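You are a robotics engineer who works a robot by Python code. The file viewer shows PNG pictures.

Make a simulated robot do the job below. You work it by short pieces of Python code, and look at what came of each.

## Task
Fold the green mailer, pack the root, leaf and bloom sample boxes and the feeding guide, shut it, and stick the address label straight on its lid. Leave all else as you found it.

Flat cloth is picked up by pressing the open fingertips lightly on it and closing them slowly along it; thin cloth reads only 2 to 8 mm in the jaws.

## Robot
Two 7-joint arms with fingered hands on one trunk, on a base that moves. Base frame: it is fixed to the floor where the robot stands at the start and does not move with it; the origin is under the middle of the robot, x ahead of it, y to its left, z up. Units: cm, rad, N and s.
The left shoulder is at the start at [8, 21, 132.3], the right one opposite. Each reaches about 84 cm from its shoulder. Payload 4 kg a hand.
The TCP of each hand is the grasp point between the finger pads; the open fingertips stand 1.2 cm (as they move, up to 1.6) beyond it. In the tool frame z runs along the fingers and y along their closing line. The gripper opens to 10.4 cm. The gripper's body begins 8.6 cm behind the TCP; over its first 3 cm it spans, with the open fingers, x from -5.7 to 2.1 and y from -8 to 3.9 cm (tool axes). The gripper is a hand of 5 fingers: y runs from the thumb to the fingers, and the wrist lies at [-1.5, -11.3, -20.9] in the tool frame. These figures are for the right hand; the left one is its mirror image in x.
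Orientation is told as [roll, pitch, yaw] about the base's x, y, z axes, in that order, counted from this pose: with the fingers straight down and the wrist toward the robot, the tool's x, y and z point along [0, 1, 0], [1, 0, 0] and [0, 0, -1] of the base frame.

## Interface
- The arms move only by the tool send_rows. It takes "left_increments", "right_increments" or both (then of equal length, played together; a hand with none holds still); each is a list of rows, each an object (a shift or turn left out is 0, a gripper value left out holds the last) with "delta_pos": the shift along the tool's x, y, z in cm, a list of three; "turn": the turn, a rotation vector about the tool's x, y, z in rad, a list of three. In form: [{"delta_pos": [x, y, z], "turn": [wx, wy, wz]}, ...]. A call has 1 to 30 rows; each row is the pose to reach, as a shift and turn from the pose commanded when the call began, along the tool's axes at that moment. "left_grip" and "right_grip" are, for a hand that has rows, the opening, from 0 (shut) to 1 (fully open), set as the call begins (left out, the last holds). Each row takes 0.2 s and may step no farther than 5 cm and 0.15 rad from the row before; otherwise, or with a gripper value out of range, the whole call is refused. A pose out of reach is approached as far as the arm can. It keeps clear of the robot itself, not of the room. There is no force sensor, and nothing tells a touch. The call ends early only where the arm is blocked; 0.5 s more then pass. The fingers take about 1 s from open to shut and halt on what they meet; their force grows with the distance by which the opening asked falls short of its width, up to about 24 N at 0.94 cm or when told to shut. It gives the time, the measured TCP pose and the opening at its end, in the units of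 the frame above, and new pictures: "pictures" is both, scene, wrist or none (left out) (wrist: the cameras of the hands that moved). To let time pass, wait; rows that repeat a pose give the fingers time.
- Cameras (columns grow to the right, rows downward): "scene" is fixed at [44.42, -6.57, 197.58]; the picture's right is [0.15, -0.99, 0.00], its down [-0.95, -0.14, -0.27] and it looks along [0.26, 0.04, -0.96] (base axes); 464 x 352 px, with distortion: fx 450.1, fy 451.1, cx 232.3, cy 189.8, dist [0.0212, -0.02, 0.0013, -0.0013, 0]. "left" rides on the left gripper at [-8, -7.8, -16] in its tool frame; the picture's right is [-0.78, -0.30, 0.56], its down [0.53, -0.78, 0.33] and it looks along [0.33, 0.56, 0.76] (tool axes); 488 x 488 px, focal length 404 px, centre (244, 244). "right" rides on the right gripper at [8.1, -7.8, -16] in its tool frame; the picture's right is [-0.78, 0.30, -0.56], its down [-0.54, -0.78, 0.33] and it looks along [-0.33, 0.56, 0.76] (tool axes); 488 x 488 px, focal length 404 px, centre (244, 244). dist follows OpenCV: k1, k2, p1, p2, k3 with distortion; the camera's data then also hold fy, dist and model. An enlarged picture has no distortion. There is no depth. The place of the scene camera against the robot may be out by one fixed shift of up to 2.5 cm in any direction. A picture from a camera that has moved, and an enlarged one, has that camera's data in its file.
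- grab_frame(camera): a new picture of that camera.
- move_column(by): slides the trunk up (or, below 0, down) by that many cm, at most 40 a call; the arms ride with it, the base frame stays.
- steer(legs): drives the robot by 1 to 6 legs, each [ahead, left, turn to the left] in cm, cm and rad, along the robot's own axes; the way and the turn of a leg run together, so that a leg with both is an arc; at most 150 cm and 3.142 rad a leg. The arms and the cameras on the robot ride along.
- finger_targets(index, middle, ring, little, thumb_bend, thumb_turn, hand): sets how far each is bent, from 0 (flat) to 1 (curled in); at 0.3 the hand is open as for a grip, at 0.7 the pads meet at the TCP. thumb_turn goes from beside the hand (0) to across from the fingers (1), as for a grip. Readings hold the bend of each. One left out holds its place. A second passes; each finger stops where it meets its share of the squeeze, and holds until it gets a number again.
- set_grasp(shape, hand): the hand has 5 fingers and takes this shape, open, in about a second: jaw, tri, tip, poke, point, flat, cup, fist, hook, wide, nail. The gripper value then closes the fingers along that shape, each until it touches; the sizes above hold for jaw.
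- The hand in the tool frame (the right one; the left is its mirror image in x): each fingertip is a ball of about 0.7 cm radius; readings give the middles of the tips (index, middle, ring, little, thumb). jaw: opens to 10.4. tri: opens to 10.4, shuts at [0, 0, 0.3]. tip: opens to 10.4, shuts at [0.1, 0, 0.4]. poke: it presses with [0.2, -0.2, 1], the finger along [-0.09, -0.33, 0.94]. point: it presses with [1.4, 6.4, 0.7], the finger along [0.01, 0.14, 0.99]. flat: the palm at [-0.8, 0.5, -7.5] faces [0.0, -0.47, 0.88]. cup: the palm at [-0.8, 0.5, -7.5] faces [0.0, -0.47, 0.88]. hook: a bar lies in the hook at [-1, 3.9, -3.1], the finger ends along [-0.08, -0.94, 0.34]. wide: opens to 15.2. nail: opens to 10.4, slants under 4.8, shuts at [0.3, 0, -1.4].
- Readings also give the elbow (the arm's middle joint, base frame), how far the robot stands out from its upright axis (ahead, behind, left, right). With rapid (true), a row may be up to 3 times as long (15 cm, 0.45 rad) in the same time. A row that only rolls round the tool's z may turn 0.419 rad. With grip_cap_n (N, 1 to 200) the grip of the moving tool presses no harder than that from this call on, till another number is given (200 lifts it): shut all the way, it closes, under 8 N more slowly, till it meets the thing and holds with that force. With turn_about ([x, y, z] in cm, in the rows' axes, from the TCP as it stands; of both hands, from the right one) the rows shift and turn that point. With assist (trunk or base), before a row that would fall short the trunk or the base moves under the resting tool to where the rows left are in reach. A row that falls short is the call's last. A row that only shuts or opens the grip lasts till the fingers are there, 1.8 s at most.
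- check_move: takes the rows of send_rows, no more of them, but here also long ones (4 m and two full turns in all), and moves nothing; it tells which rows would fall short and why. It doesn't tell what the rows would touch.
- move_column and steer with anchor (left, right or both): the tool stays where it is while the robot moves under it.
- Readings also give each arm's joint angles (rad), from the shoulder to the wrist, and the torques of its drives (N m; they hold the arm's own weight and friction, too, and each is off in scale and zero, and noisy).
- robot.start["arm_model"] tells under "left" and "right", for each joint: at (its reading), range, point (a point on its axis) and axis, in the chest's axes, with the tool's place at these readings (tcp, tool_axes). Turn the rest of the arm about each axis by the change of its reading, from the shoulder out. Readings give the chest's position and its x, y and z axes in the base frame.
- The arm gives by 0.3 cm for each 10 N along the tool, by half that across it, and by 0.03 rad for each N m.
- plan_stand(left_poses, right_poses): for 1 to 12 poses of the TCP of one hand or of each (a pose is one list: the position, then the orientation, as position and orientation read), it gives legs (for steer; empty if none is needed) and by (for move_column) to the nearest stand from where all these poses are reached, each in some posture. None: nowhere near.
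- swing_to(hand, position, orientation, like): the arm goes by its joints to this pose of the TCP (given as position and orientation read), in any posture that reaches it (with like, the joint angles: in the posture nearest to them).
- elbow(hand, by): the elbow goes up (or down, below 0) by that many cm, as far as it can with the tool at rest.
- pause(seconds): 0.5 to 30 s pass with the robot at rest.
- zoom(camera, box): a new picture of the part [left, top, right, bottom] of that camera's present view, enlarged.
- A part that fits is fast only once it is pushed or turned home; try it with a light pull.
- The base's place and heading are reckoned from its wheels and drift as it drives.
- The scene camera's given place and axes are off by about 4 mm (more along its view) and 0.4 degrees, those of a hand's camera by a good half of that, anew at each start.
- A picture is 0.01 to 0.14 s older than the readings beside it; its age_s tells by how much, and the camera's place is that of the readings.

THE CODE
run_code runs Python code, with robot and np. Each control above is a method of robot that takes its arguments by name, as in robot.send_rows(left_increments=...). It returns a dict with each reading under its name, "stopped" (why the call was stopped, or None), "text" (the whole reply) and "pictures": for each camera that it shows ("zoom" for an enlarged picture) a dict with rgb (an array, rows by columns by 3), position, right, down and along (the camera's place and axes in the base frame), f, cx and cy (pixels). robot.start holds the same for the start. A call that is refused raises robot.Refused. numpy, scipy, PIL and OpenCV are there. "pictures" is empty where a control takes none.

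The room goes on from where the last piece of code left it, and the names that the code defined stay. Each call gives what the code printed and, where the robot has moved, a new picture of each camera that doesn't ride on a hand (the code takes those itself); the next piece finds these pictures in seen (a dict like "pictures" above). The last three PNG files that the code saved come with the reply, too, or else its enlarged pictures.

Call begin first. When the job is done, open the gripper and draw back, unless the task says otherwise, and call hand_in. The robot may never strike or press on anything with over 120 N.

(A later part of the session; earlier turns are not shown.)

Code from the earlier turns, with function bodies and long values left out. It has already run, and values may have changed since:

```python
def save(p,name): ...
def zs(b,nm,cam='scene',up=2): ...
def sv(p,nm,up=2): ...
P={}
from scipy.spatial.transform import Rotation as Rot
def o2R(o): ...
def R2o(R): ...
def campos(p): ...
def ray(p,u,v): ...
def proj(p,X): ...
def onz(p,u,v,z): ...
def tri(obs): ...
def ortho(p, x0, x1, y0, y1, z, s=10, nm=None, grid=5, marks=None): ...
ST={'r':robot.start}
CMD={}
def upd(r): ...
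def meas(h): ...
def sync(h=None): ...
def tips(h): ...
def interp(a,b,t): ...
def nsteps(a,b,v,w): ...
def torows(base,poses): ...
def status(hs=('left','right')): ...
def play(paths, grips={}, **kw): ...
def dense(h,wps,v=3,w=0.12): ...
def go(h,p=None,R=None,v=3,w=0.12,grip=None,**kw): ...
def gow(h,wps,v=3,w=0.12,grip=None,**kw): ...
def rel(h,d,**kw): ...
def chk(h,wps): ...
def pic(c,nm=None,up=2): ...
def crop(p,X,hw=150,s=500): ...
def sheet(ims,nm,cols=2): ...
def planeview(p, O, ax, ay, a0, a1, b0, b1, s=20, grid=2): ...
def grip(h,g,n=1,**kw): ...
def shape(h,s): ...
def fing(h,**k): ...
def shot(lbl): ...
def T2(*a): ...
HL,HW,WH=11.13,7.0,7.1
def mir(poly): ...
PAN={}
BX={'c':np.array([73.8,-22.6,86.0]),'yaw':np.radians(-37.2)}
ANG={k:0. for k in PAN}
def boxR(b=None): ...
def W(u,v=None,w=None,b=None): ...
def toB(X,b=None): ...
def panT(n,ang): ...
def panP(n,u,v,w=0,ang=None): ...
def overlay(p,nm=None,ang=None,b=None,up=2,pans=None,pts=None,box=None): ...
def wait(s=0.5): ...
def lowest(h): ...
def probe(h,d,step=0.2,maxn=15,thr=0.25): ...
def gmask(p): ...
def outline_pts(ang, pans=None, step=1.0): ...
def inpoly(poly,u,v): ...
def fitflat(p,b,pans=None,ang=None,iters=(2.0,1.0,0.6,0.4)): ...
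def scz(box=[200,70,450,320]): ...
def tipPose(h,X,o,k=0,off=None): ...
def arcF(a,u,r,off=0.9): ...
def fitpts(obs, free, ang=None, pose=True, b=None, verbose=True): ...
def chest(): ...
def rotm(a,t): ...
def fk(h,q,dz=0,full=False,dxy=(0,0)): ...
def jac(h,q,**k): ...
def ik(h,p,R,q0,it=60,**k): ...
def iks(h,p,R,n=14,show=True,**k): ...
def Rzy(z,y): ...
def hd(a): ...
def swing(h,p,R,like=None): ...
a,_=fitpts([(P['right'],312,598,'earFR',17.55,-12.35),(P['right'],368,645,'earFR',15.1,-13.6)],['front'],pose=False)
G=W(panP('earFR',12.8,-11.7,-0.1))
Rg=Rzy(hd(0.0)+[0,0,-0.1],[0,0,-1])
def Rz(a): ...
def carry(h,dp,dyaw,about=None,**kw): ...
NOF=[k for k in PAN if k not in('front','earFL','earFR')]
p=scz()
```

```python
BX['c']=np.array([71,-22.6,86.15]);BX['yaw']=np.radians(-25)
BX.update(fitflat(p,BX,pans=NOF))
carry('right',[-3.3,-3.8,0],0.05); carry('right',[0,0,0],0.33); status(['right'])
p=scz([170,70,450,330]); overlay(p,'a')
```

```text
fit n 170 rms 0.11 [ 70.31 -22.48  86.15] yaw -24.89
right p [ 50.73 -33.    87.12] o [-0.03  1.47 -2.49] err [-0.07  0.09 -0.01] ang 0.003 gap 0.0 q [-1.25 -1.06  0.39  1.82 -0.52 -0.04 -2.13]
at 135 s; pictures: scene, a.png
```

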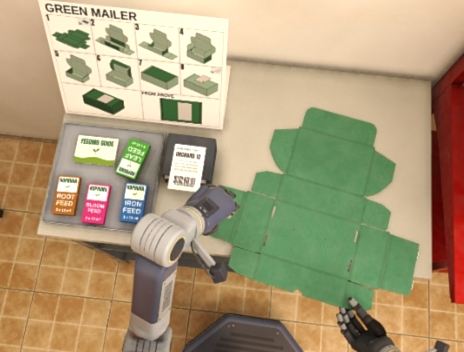

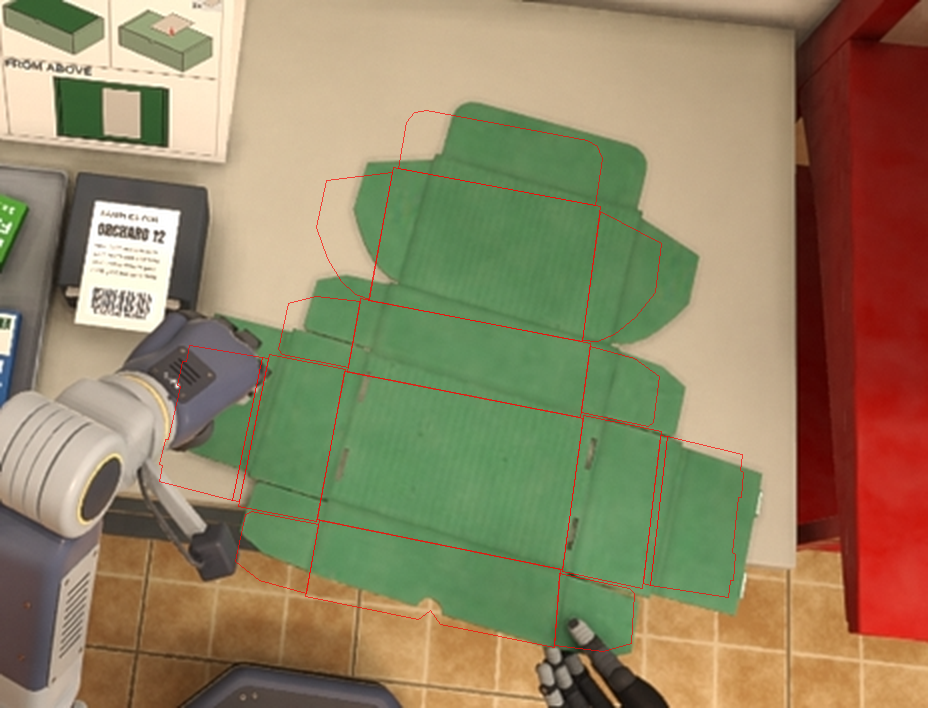

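```python
BX['c']=np.array([64,-22.2,86.15]);BX['yaw']=np.radians(-7)
BX.update(fitflat(p,BX,pans=NOF))
carry('right',[-0.3,0.5,0],0.2); status(['right'])
p=scz([170,70,450,330]); BX.update(fitflat(p,BX,pans=NOF,iters=(3,2,1,.6,.4))); overlay(p,'a')
```

```text
fit n 162 rms 0.10 [ 64.45 -22.1   86.15] yaw -8.57
right p [ 50.39 -32.57  87.19] o [-0.01  1.47 -2.27] err [-0.11  0.02  0.06] ang 0.003 gap 0.0 q [-1.39 -1.13  0.45  1.76 -0.53  0.12 -2.12]
fit n 149 rms 0.13 [ 62.37 -19.81  86.15] yaw -0.02
at 136 s; pictures: scene, a.png
```

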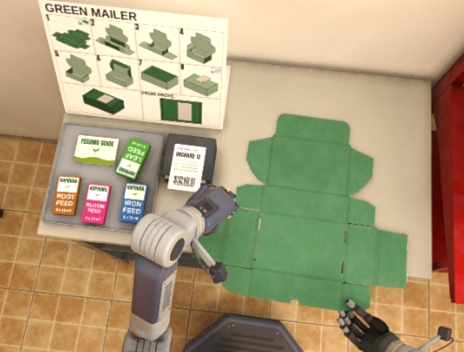

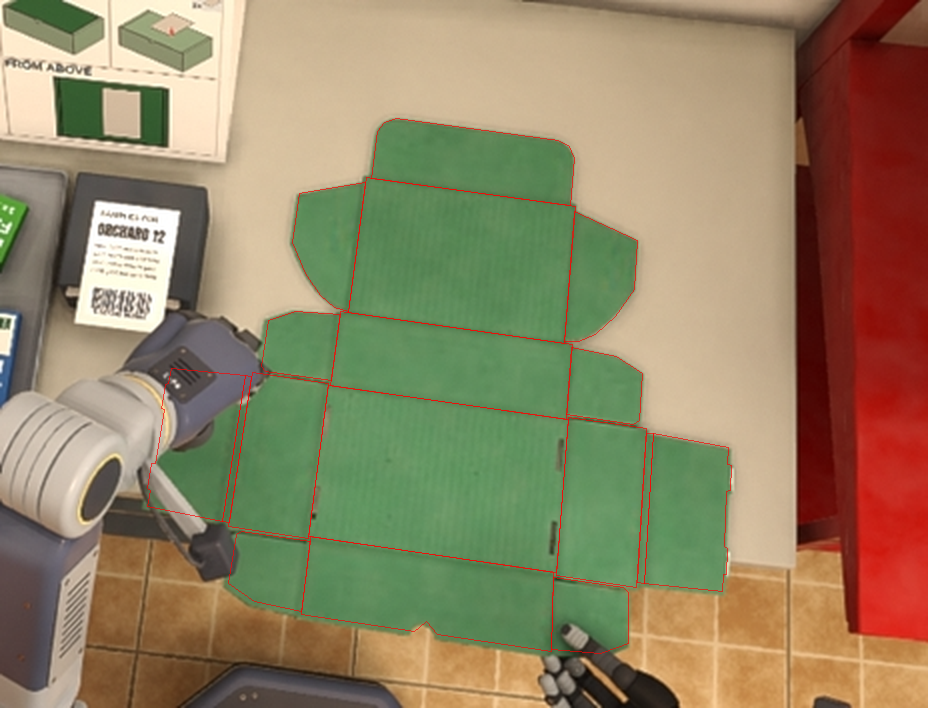

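```python
grip('right',0.45); rel('right',-CMD['right'][1][:,2]*6)
go('right',[42,-36,92],Rzy(hd(0.2),[0,0,-1]))
SPREAD=dict(index=0.04,middle=0.0,ring=0.03,little=0.0,thumb_bend=0.0,thumb_turn=1.0)
def setf(h,**k):
    fing(h,**k); wait(1.0); return np.array(ST['r'][h+'_fingertips'])
INDEX=dict(index=0.0,middle=0.95,ring=0.95,little=0.95,thumb_bend=0.9,thumb_turn=0.6)
print(setf('left',**SPREAD))
p=scz([170,70,450,330]); BX.update(fitflat(p,BX,pans=NOF))
oL=[0,0.055,BX['yaw']-np.pi/2]
pl,Rl=tipPose('left',W(15.3,1.5,0.8),oL,k=1); print(pl); iks('left',pl,Rl)
o=[0,-0.62,0.15]; pr,Rr_=tipPose('right',W(24,-5.3,-1.5),o,off=[1.06,9.42,-2.19]); print(pr); s=iks('right',pr,Rr_)
o=[0,0.1,0.9]; pr,Rr_=tipPose('right',W(14,-2,4),o,off=[1.06,9.42,-2.19]); print(pr); s=iks('right',pr,Rr_)
```

```text
[[-1.15  9.18 -1.95]
 [ 1.04 10.04 -1.52]
 [ 3.23  9.36 -2.15]
 [ 5.28  7.64 -3.66]
 [-0.13 -7.91 -0.79]]
fit n 141 rms 0.11 [ 62.4  -19.6   86.15] yaw 0.02
[ 62.86 -24.79  85.98]
  q [-0.09  0.63 -0.81  1.04  0.9  -1.13 -0.92] margin 0.88 elbow [ 43.38   6.93 107.25]
  q [-0.47  0.53 -0.08  1.04  0.56 -1.28 -1.1 ] margin 0.73 elbow [ 38.74   0.99 105.37]
  q [ 0.08  1.08 -1.78  1.04 -1.49  0.68  2.4 ] margin 0.61 elbow [ 53.14  10.97 118.59]
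  q [-1.03  1.27  2.1   1.04  2.24  1.13  1.14] margin 0.46 elbow [ 39.87 -18.82 124.41]
[ 50.95 -45.61  77.39]
  q [ 0.68 -0.3   0.37  1.21  1.63 -1.15 -2.15] margin 0.85 elbow [ 18.66 -27.71 104.12]
  q [-0.32 -0.54  0.62  1.21 -0.7   0.75  0.75] margin 0.61 elbow [ 10.09 -39.06 107.35]
  q [-0.6  -0.65  0.58  1.21 -0.21  0.66  0.48] margin 0.50 elbow [  9.72 -45.06 109.39]
  q [-1.42 -0.91  0.22  1.21 -1.88 -0.99  2.89] margin 0.11 elbow [ 22.17 -59.48 115.35]
[ 55.27 -41.77  88.91]
  q [-1.34 -0.55  1.44  1.74  0.99 -1.33 -0.97] margin 0.52 elbow [ 20.95 -49.93 106.73]
  q [ 1.55  1.13 -2.06  1.74 -1.75  0.76  2.43] margin 0.31 elbow [ 25.12 -62.55 120.3 ]
  q [ 0.55  0.06 -0.    1.74  0.55 -1.7  -1.35] margin 0.30 elbow [ 26.23 -34.81 102.16]
  q [ 0.06  0.06  0.51  1.74  0.52 -1.72 -1.38] margin 0.29 elbow [ 26.73 -34.01 102.18]
at 143 s; pictures: scene, 170_zoom.png
```

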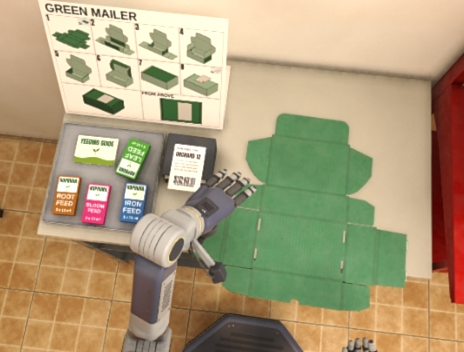

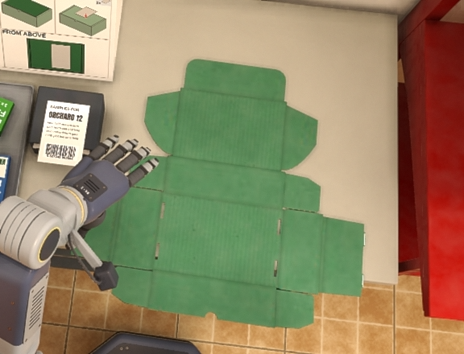

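```python
TI=np.array([1.06,9.42,-2.19])
go('left',pl+[0,0,8],Rl); print(ST['r']['left_fingertips'])
pl,Rl=tipPose('left',W(15.6,1.0,1.3),oL,k=1)
go('left',pl,Rl,v=2); probe('left',[0,0,-1],step=0.25,maxn=7,thr=0.5)
print(setf('right',**INDEX))
pr,Rr_=tipPose('right',W(24,-14,-1.8),[0,-0.62,0.15],off=TI)
swing('right',pr,Rr_,[0.68,-0.5,0.37,1.3,1.63,-1.15,-2.15]); status()
pr,Rr_=tipPose('right',W(24,-5.0,-1.6),[0,-0.62,0.15],off=TI); go('right',pr,Rr_,v=2); print(toB(tips('right')))
pic('right','a');pic('left','b')
```

```text
[[-1.15, 9.18, -1.95], [1.03, 10.84, -2.09], [3.23, 9.36, -2.15], [5.28, 7.64, -3.66], [-0.13, -7.91, -0.79]]
-85.71 e 0.04 [-87.05 -87.09 -87.24 -88.85 -86.95] [-0.04  9.55  1.43  4.95  0.58  0.39  0.04]
-85.46 e -0.14 [-86.98 -87.02 -87.17 -88.79 -86.92] [-0.85  9.62  1.14  4.45  0.6   0.34  0.07]
-85.21 e -0.35 [-86.94 -87.1  -87.12 -88.74 -86.82] [ 0.04  8.15  0.83  3.55  0.36  0.63 -0.04]
-84.96 e -0.42 [-86.73 -86.93 -86.73 -88.56 -86.76] [-0.11  7.42  1.02  2.43  0.17  0.28  0.16]
-84.71 e -0.64 [-86.95 -86.9  -86.82 -88.53 -86.95] [ 0.27  6.5   0.64  1.86 -0.56  0.46 -0.59]
[[ 1.14  8.85 -1.66]
 [-0.95 -1.55 -4.39]
 [-2.34 -2.02 -4.52]
 [-3.25 -1.72 -4.1 ]
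 [ 3.2   2.68 -2.39]]
left p [ 62.41 -24.26  85.2 ] o [ 0.    0.03 -1.57] err [0.04 0.   0.49] ang 0.021 gap 15.16 q [-0.15  0.54 -0.61  1.07  0.8  -1.16 -1.  ]
right p [ 42.27 -45.7   77.15] o [-0.   -0.62  0.15] err [ 0.02 -0.09  0.06] ang 0.005 gap 5.86 q [ 0.65 -0.39  0.62  1.19  1.62 -1.38 -2.24]
[[ 23.9   -4.79  -1.15]
 [ 27.55 -14.65  -5.48]
 [ 29.04 -14.91  -5.23]
 [ 30.19 -14.95  -4.79]
 [ 22.76 -10.66  -5.27]]
at 161 s; pictures: scene, a.png, b.png
```

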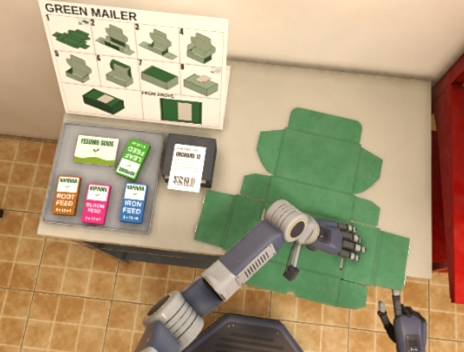

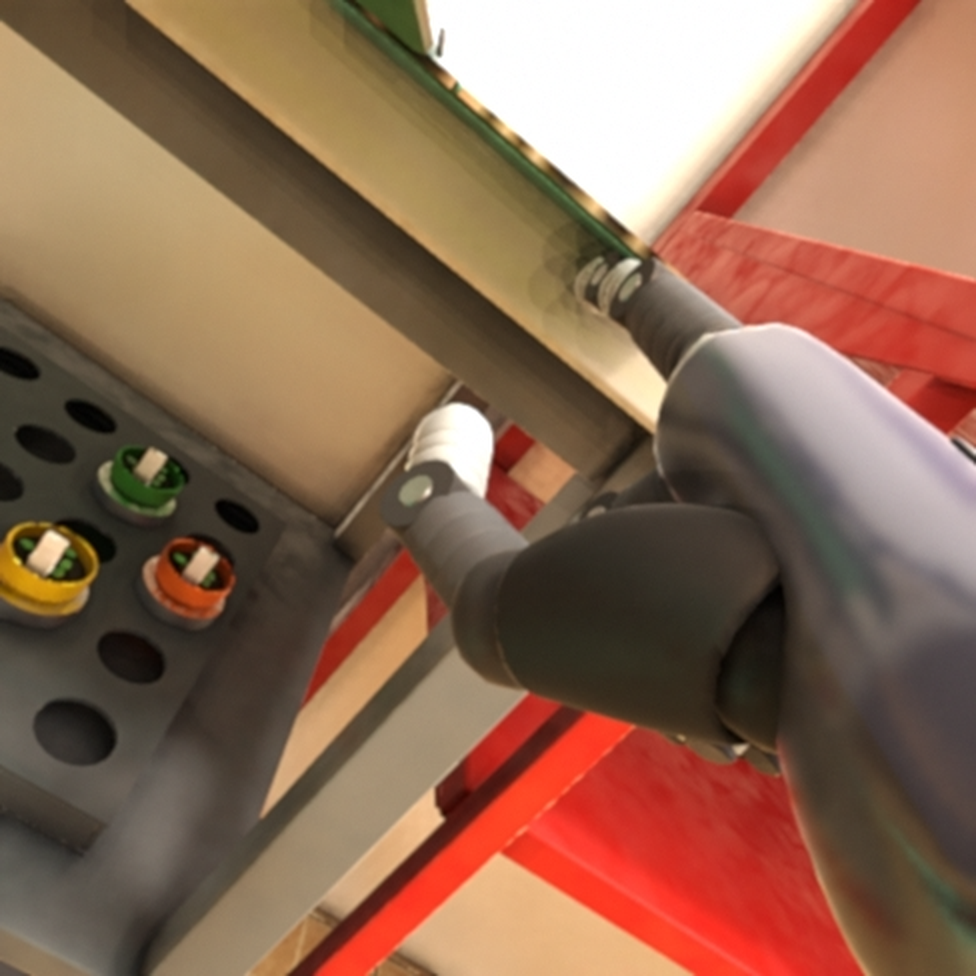

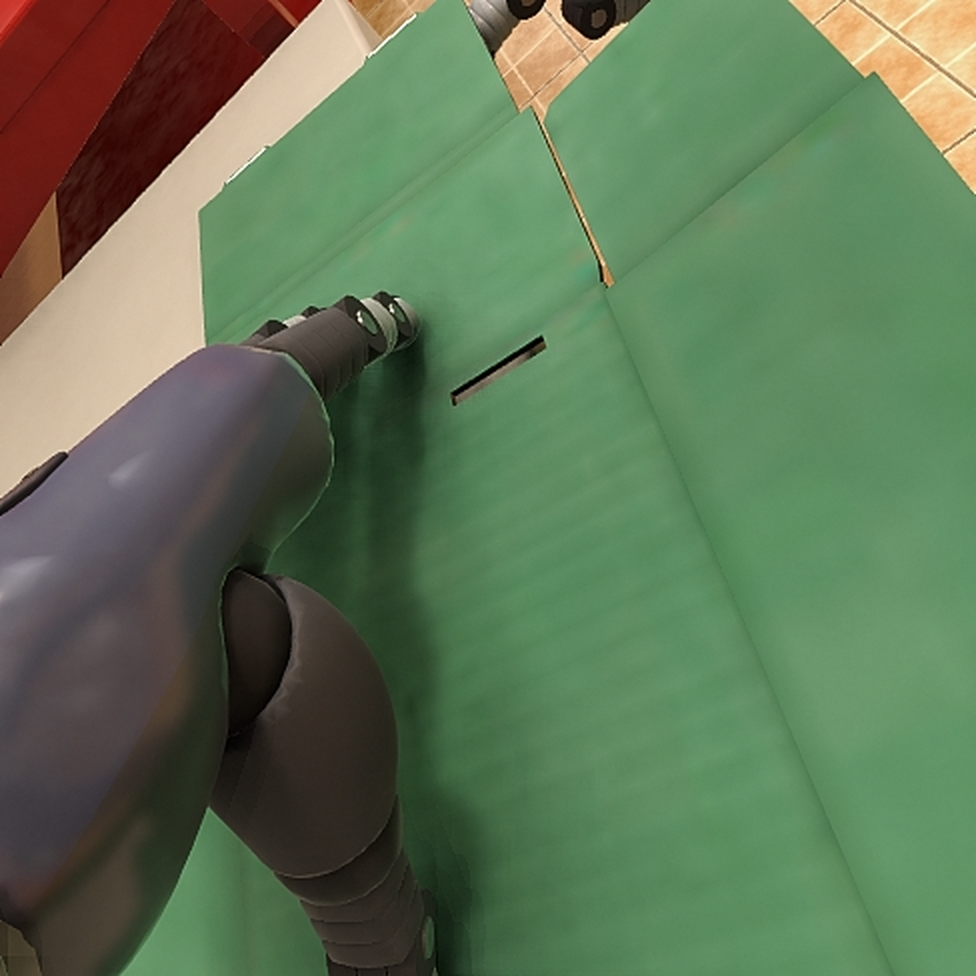

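```python
p=scz([170,70,450,330]); BX.update(fitflat(p,BX,pans=NOF,iters=(3,2,1,.6,.4))); overlay(p,'a'); print(toB(tips('right')),toB(tips('left'))); status()
overlay(P['left'],'b')
```

```text
fit n 181 rms 0.10 [ 64.04 -19.83  86.15] yaw -5.56
[[ 24.19  -4.1   -1.15]
 [ 28.78 -13.57  -5.48]
 [ 30.29 -13.67  -5.23]
 [ 31.44 -13.6   -4.79]
 [ 23.62 -10.06  -5.27]] [[13.79 -1.38  0.58]
 [15.1   1.    0.58]
 [13.71  3.    0.92]
 [11.78  4.81  2.46]
 [-2.44  2.13  0.73]]
left p [ 62.42 -24.26  85.2 ] o [ 0.    0.03 -1.57] err [0.05 0.   0.49] ang 0.021 gap 15.19 q [-0.15  0.54 -0.61  1.07  0.8  -1.16 -1.  ]
right p [ 51.43 -45.65  77.38] o [-0.   -0.62  0.15] err [ 0.18 -0.04  0.09] ang 0.004 gap 5.86 q [ 0.66 -0.3   0.37  1.21  1.64 -1.13 -2.15]
at 161 s; pictures: a.png, b.png
```

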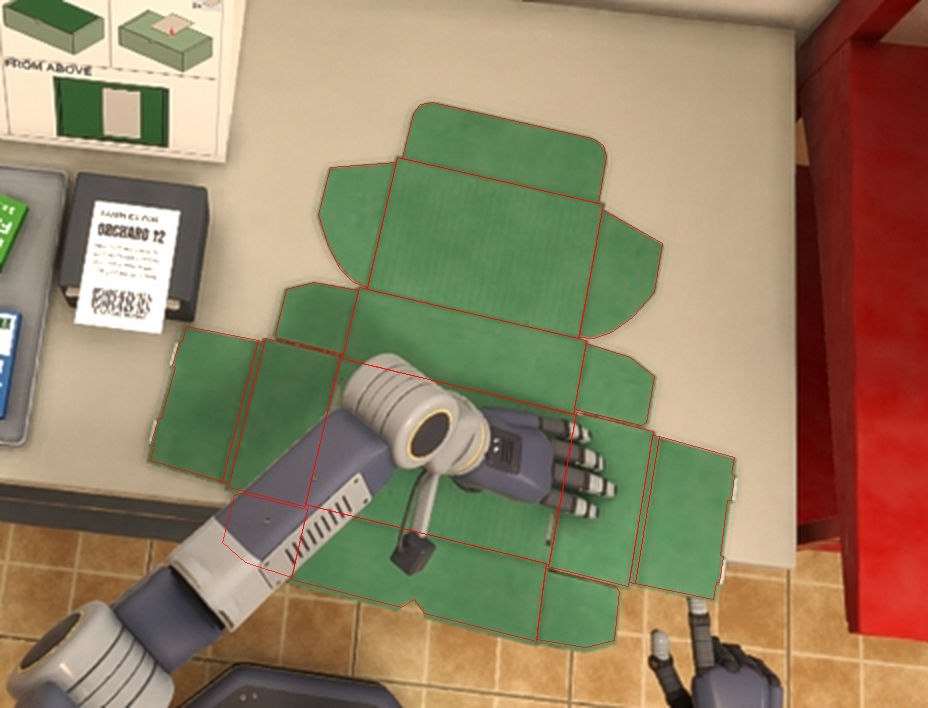

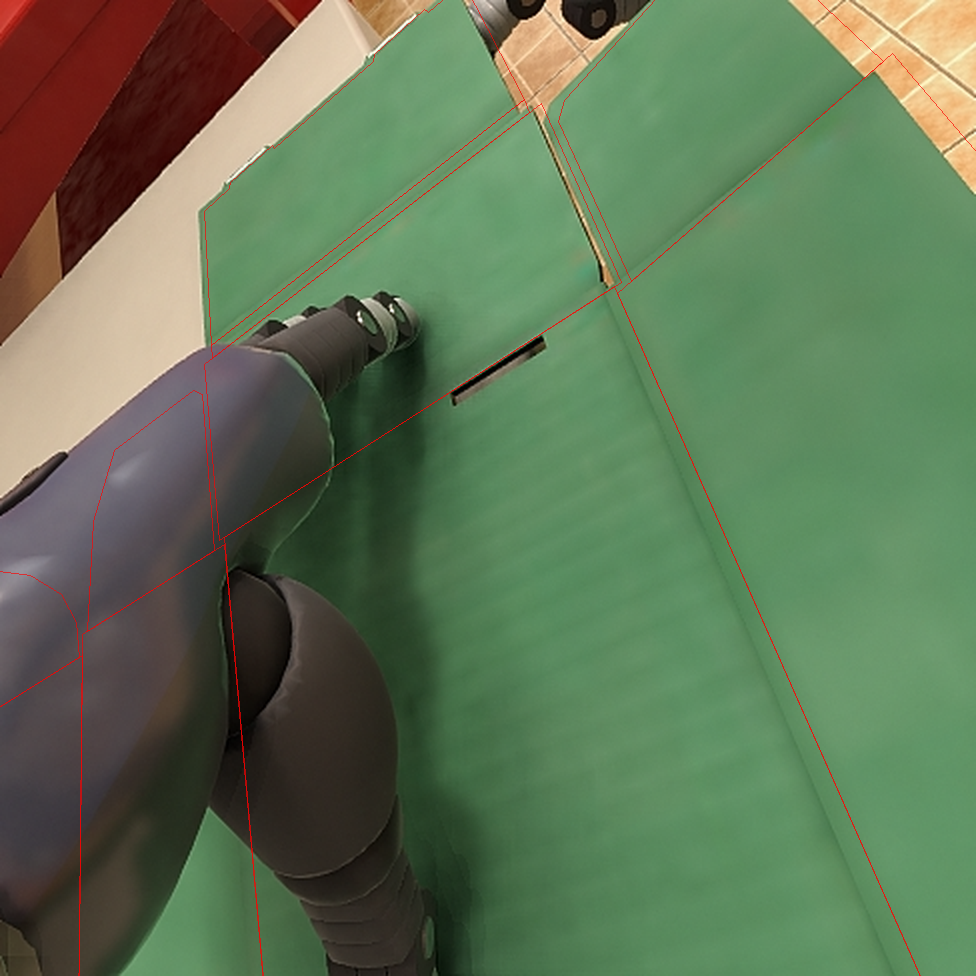

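```python
def arcU(s,a,v,r,hu=18.4,off=0.95):
    a=np.radians(a); return W(s*(hu+r*np.cos(a)+off*np.sin(a)),v,r*np.sin(a)-off*np.cos(a))
def wI(a,s=1,h='right',r=5.6):
    v=np.interp(a,[0,22,60,180],[-4.2,-4.2,-1.5,-1]); pit=np.interp(a,[0,22,90,150],[-0.62,-0.62,-0.15,0.1]); yaw=s*np.interp(a,[0,22,90,150],[0.15,0.15,0.7,0.9])
    return tipPose(h,arcU(s,a,v,r),[0,pit,yaw],off=TI*[s,1,1])
w=[wI(a) for a in range(0,151,10)]; print(chk('right',w))
gow('right',w[:7],v=0.9,w=0.06); print(toB(tips('right')[0])); pic('left','a')
gow('right',w[7:11],v=0.9,w=0.06); print(toB(tips('right')[0])); pic('left','b'); pic('right','c'); status()
```

```text
every row is in reach
right fingertips at the last pose, as now bent (base frame): [[61.6, -33.4, 90.1], [56.7, -43.0, 93.5], [57.7, -44.1, 94.1], [58.7, -44.7, 94.5], [55.7, -37.6, 90.7]]
[22.02 -1.5   4.29]
[18.96 -0.98  5.61]
left p [ 62.55 -24.22  85.21] o [ 0.    0.03 -1.57] err [0.18 0.04 0.5 ] ang 0.021 gap 15.15 q [-0.15  0.54 -0.61  1.08  0.8  -1.16 -1.  ]
right p [ 54.94 -45.03  88.65] o [-0.   -0.11  0.73] err [ 0.07 -0.16  0.02] ang 0.004 gap 5.73 q [ 0.38  0.01  0.43  1.7   0.75 -1.65 -1.46]
at 166 s; pictures: scene, a.png, b.png, c.png
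```

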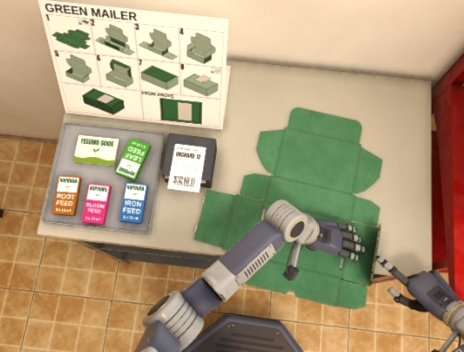

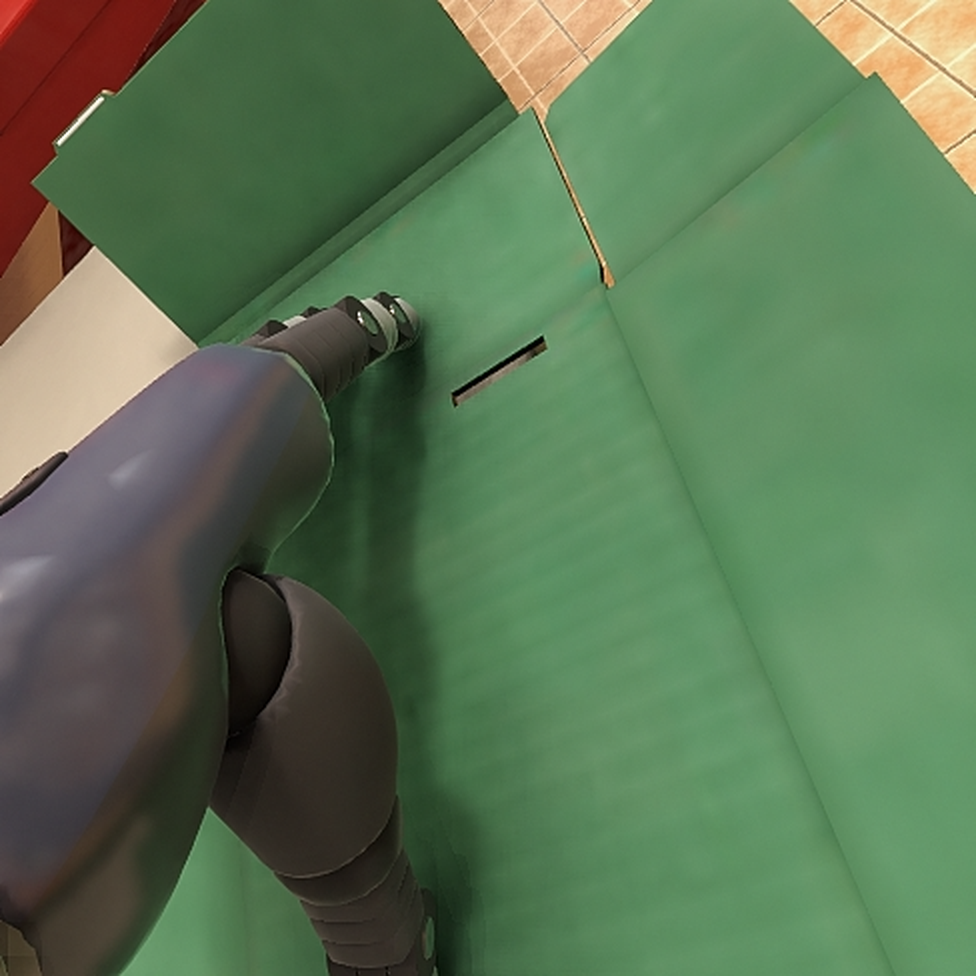

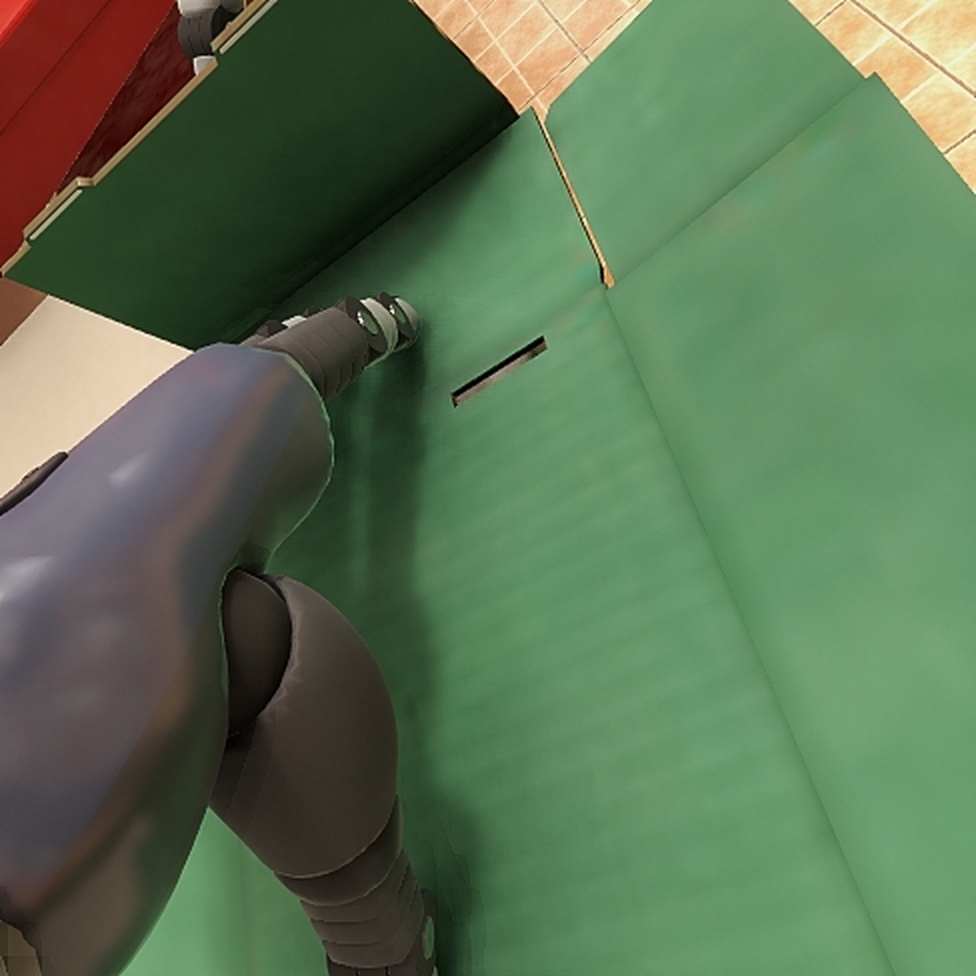

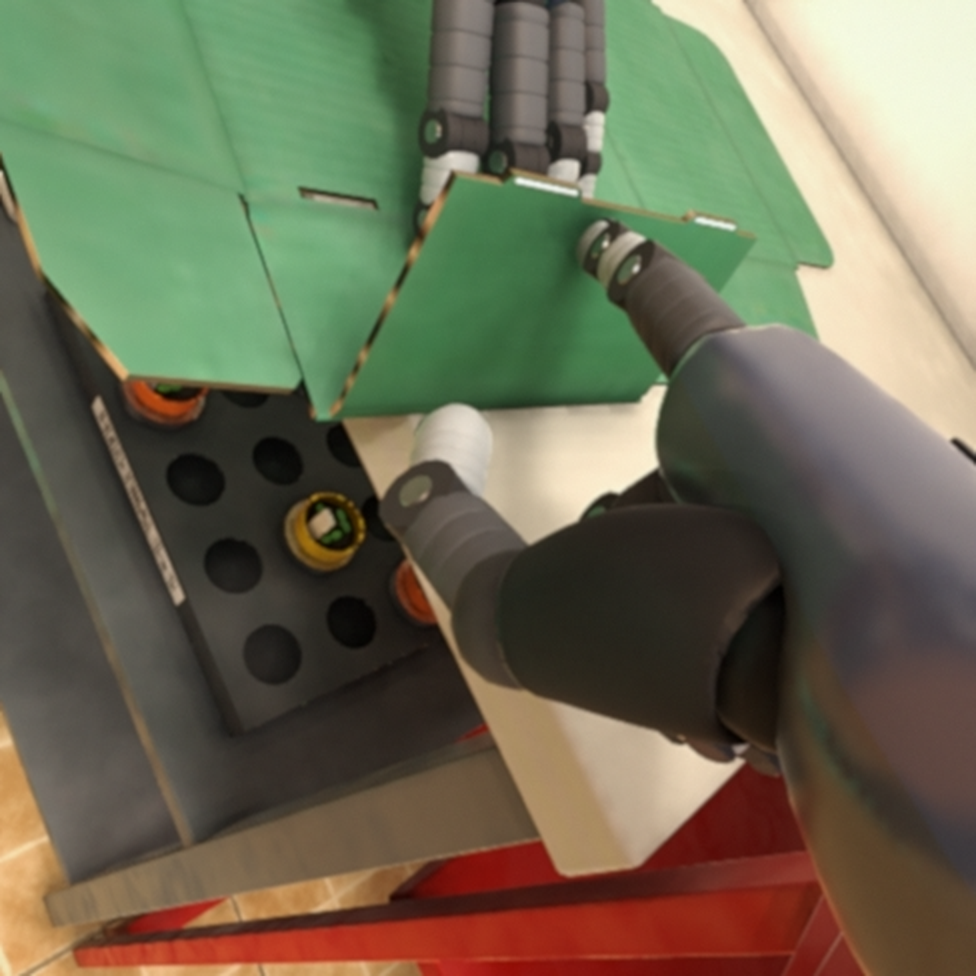

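```python
gow('right',w[11:14],v=0.9,w=0.06); print(toB(tips('right')[0])); Pa=pic('left','a')
gow('right',w[12:7:-1],v=1.5,w=0.1); rel('right',[-2,-5,2]); wait(1); Pb=pic('left','b'); Pc=pic('right','c')
```

```text
[14.72 -1.48  5.78]
at 171 s; pictures: scene, a.png, b.png, c.png
```

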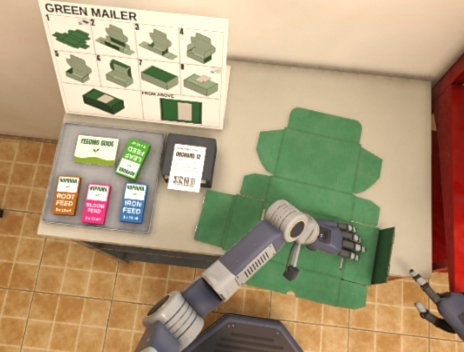

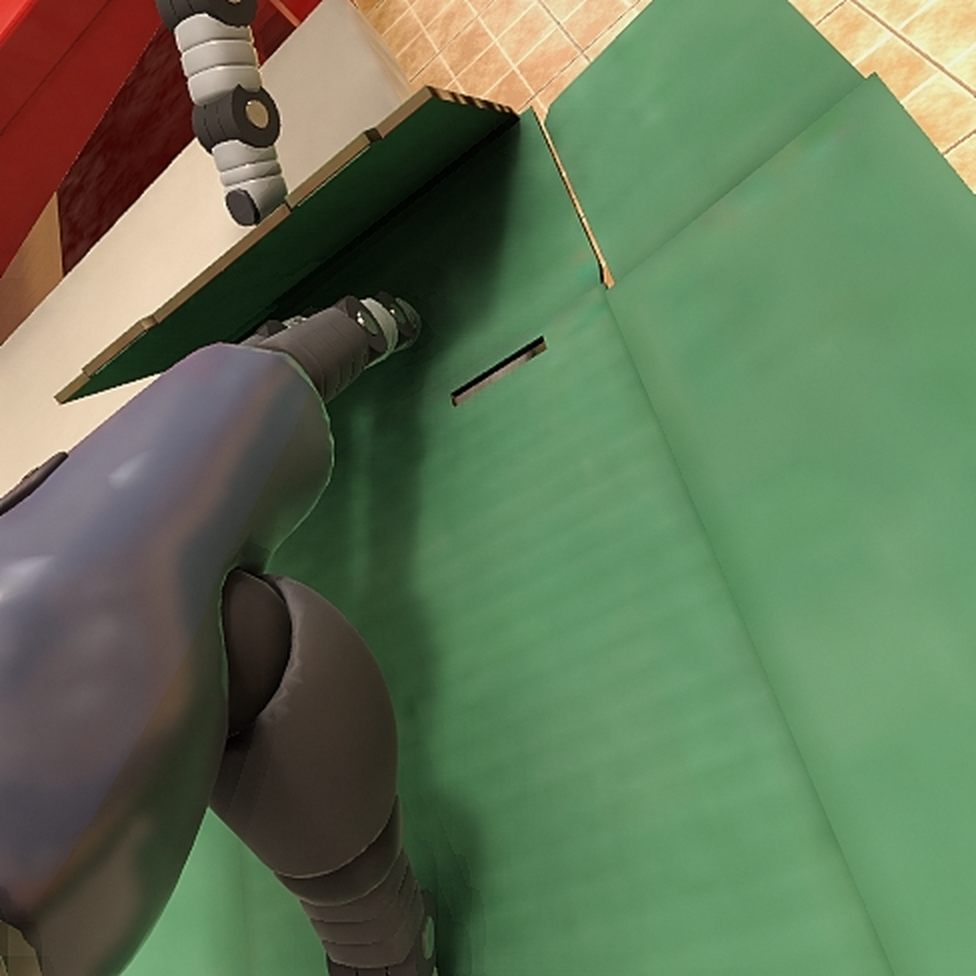

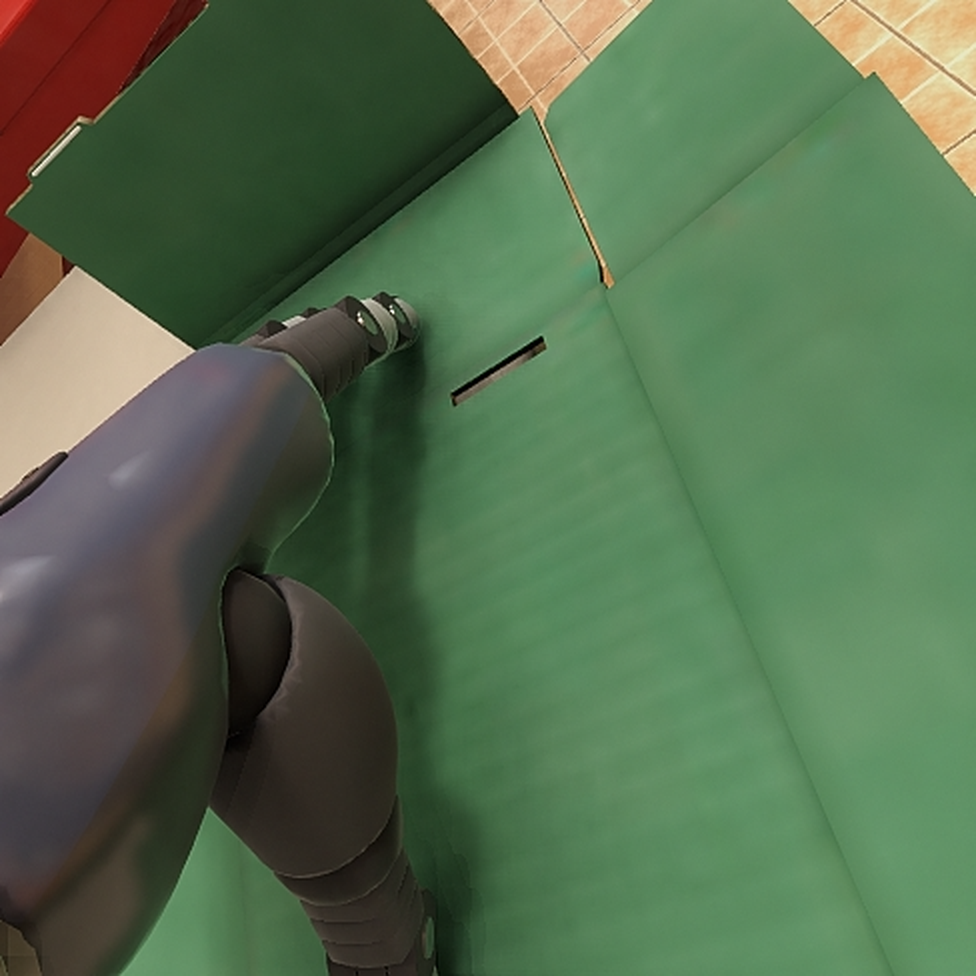

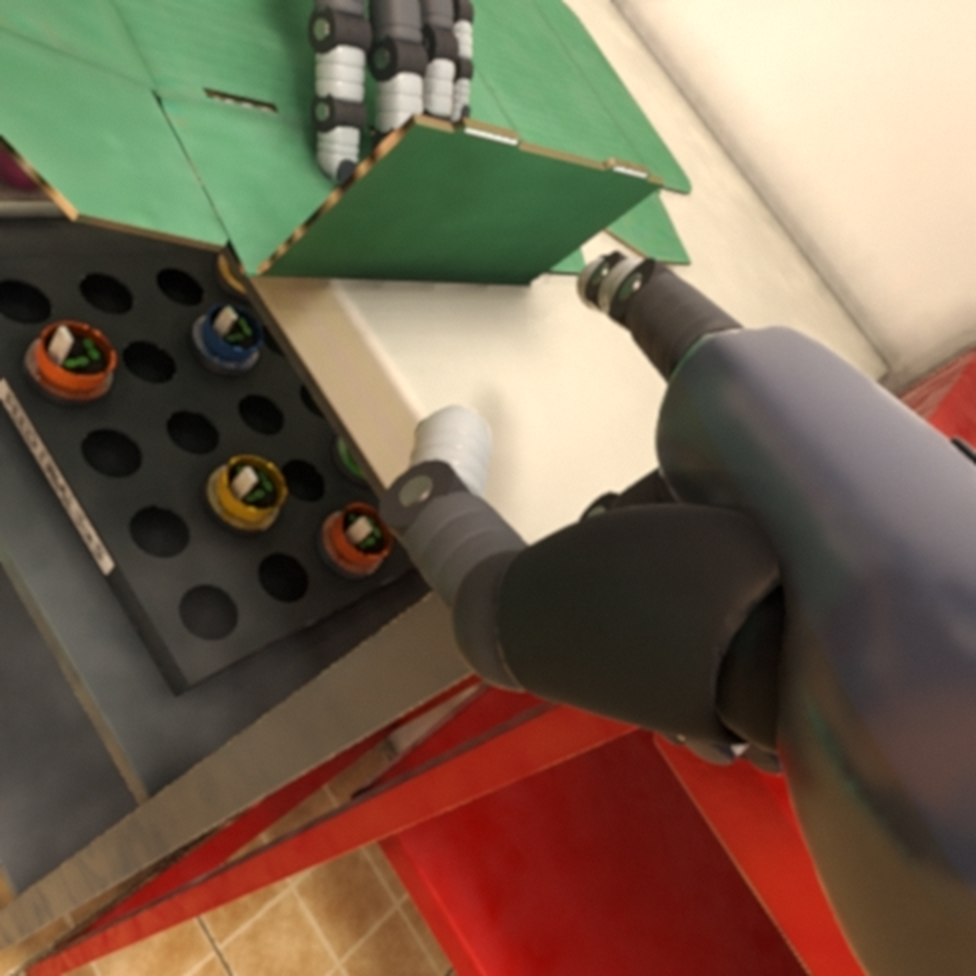

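```python
ANG['spineR']=55;ANG['innerR']=60
fitpts([(Pa,428,87,'innerR',25.8,-6.5),(Pa,56,400,'innerR',25.8,6.5),(Pa,531,108,'sideR',18.3,-7.2),(Pa,606,285,'base',HL,-7.1)],['innerR'])
ANG['spineR']=35
a,b=fitpts([(Pb,8,213,'innerR',25.8,6.5),(Pc,415,118,'innerR',25.8,-6.5),(Pc,662,185,'innerR',25.8,6.5),(Pb,531,108,'sideR',18.3,-7.2),(Pb,606,285,'base',HL,-7.1)],['innerR'])
ANG.update(a); overlay(Pc,'a',b=b)
z=robot.zoom(camera='left',box=[230,20,310,100])['pictures']['zoom']; sv(z,'b',1.5)
z=robot.zoom(camera='left',box=[0,40,80,120])['pictures']['zoom']; sv(z,'c',1.5)
```

```text
{'innerR': np.float64(79.2)} [ 64.2  -19.88  86.15] yaw -4.7 res [ 0 -2  4 -1 -2  2  0  2]
{'innerR': np.float64(49.7)} [ 64.56 -20.18  86.15] yaw -6.1 res [ -1   1  -7   7 -10   1  -1  -2  -5   2]
at 171 s; pictures: a.png, b.png, c.png
```

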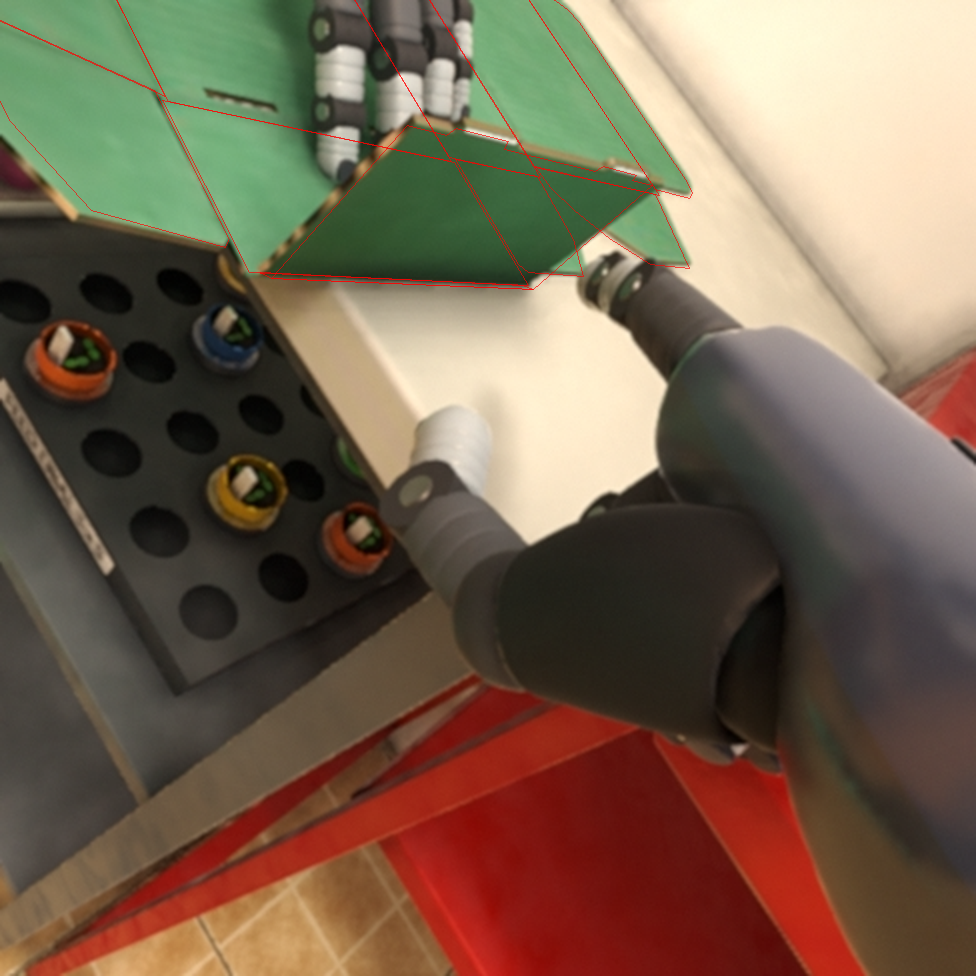

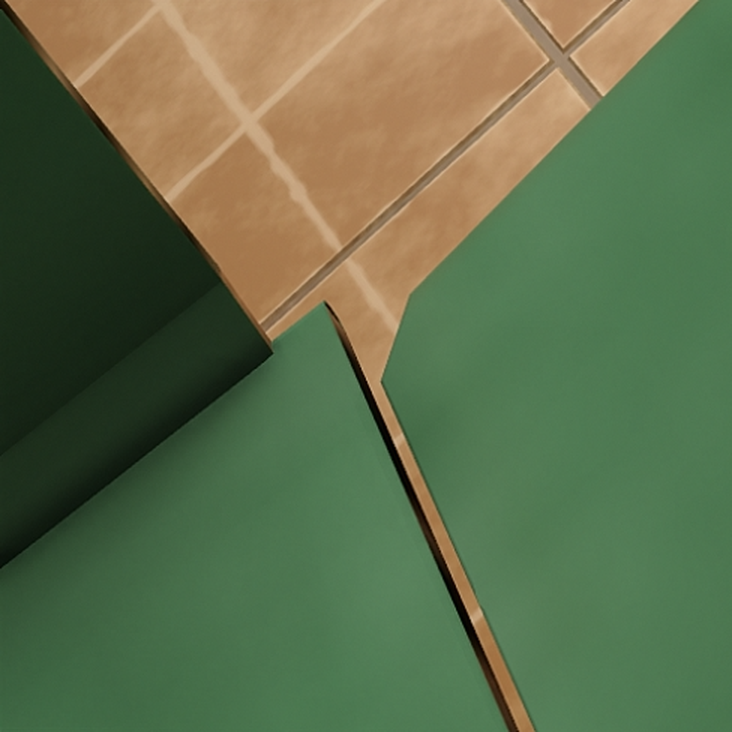

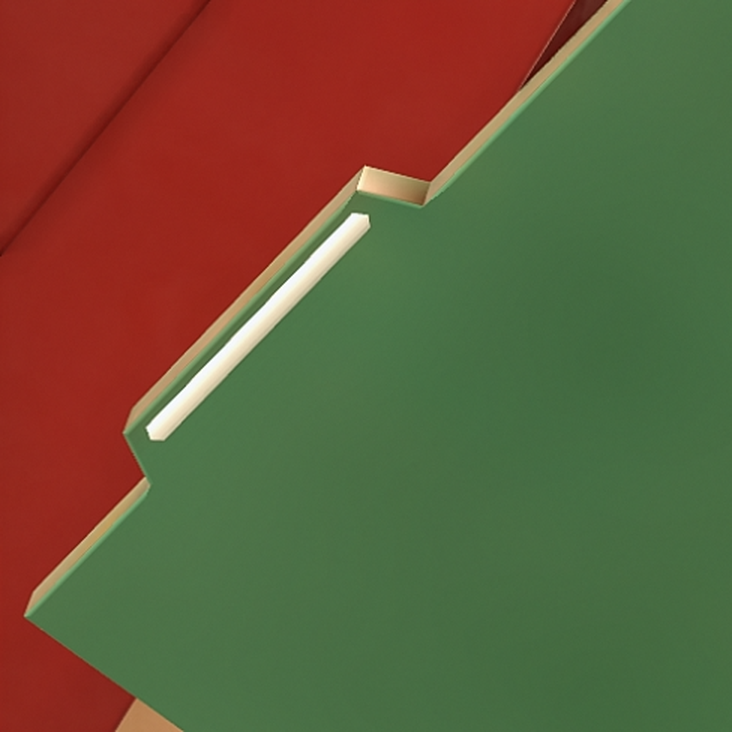

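```python
ANG['spineR']=55;ANG['innerR']=28
go('right',[62,-42,100],[0,0,0.2]); go('right',[70,-40,100],[0,0,-0.3])
shape('right','nail'); grip('right',0.42); wait(0.5); print(ST['r']['right_fingertips'],ST['r']['right_bend'])
print(setf('right',thumb_turn=0.2,thumb_bend=0.3),ST['r']['right_bend'])
pic('right','a'); status()
```

```text
[[0.12, 2.86, -1.43], [-0.9, -0.43, -4.75], [-2.48, -0.74, -5.58], [-3.74, -0.8, -6.17], [0.1, -2.96, -1.41]] [0.62, 0.93, 0.95, 0.96, 0.4, 1.0]
[[ 0.12  2.86 -1.43]
 [-0.9  -0.43 -4.75]
 [-2.48 -0.74 -5.58]
 [-3.74 -0.8  -6.17]
 [ 2.98 -6.12 -0.13]] [0.62, 0.93, 0.95, 0.96, 0.34, 0.81]
left p [ 62.55 -24.2   85.21] o [ 0.    0.03 -1.57] err [0.18 0.06 0.5 ] ang 0.021 gap 15.14 q [-0.15  0.54 -0.61  1.08  0.8  -1.16 -1.  ]
right p [ 69.95 -39.79  99.99] o [ 0.   0.  -0.3] err [-0.05  0.21 -0.01] ang 0.004 gap 8.04 q [-0.03  0.33  0.14  1.81 -0.15 -1.5   0.13]
at 180 s; pictures: scene, a.png
```

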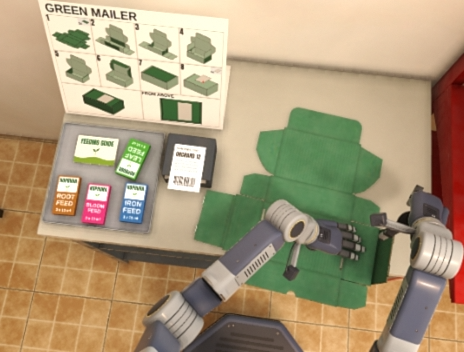

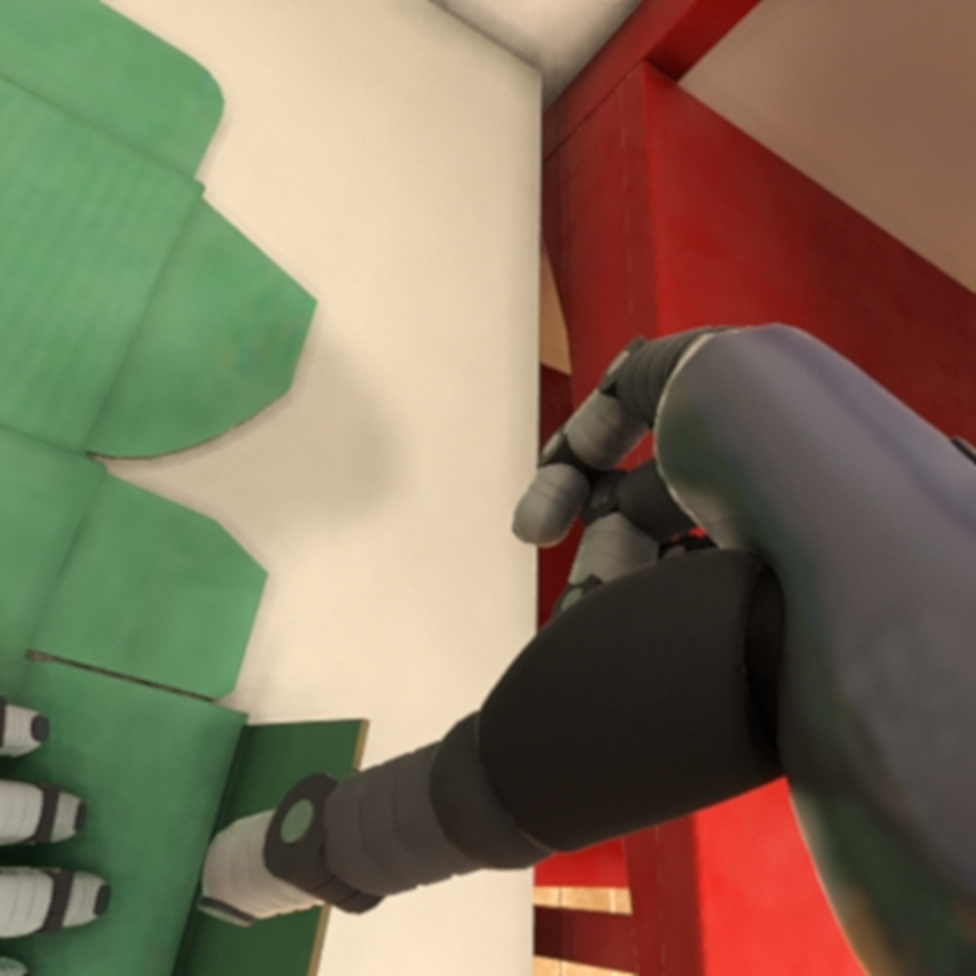

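```python
for i in range(3):
    wait(1); print(ST['r']['right_fingertips'][4],ST['r']['right_bend'])
print(setf('right',thumb_turn=0.1,thumb_bend=0.5)[4],ST['r']['right_bend'])
for i in range(2):
    wait(1); print(ST['r']['right_fingertips'],ST['r']['right_bend'])
pic('right','a')
```

```text
[6.02, -5.85, -1.44] [0.62, 0.93, 0.95, 0.96, 0.3, 0.57]
[8.64, -4.82, -3.58] [0.62, 0.93, 0.95, 0.96, 0.35, 0.37]
[9.98, -4.13, -5.36] [0.62, 0.93, 0.95, 0.96, 0.33, 0.21]
[ 9.76 -1.3  -5.91] [0.62, 0.93, 0.95, 0.97, 0.54, 0.11]
[[0.12, 2.86, -1.43], [-0.9, -0.43, -4.75], [-2.48, -0.74, -5.58], [-3.6, -0.76, -6.22], [9.76, -1.3, -5.91]] [0.62, 0.93, 0.95, 0.97, 0.55, 0.11]
[[0.12, 2.86, -1.43], [-0.9, -0.43, -4.75], [-2.48, -0.74, -5.58], [-3.6, -0.76, -6.22], [9.76, -1.3, -5.91]] [0.62, 0.93, 0.95, 0.97, 0.55, 0.11]
at 187 s; pictures: scene, a.png
```

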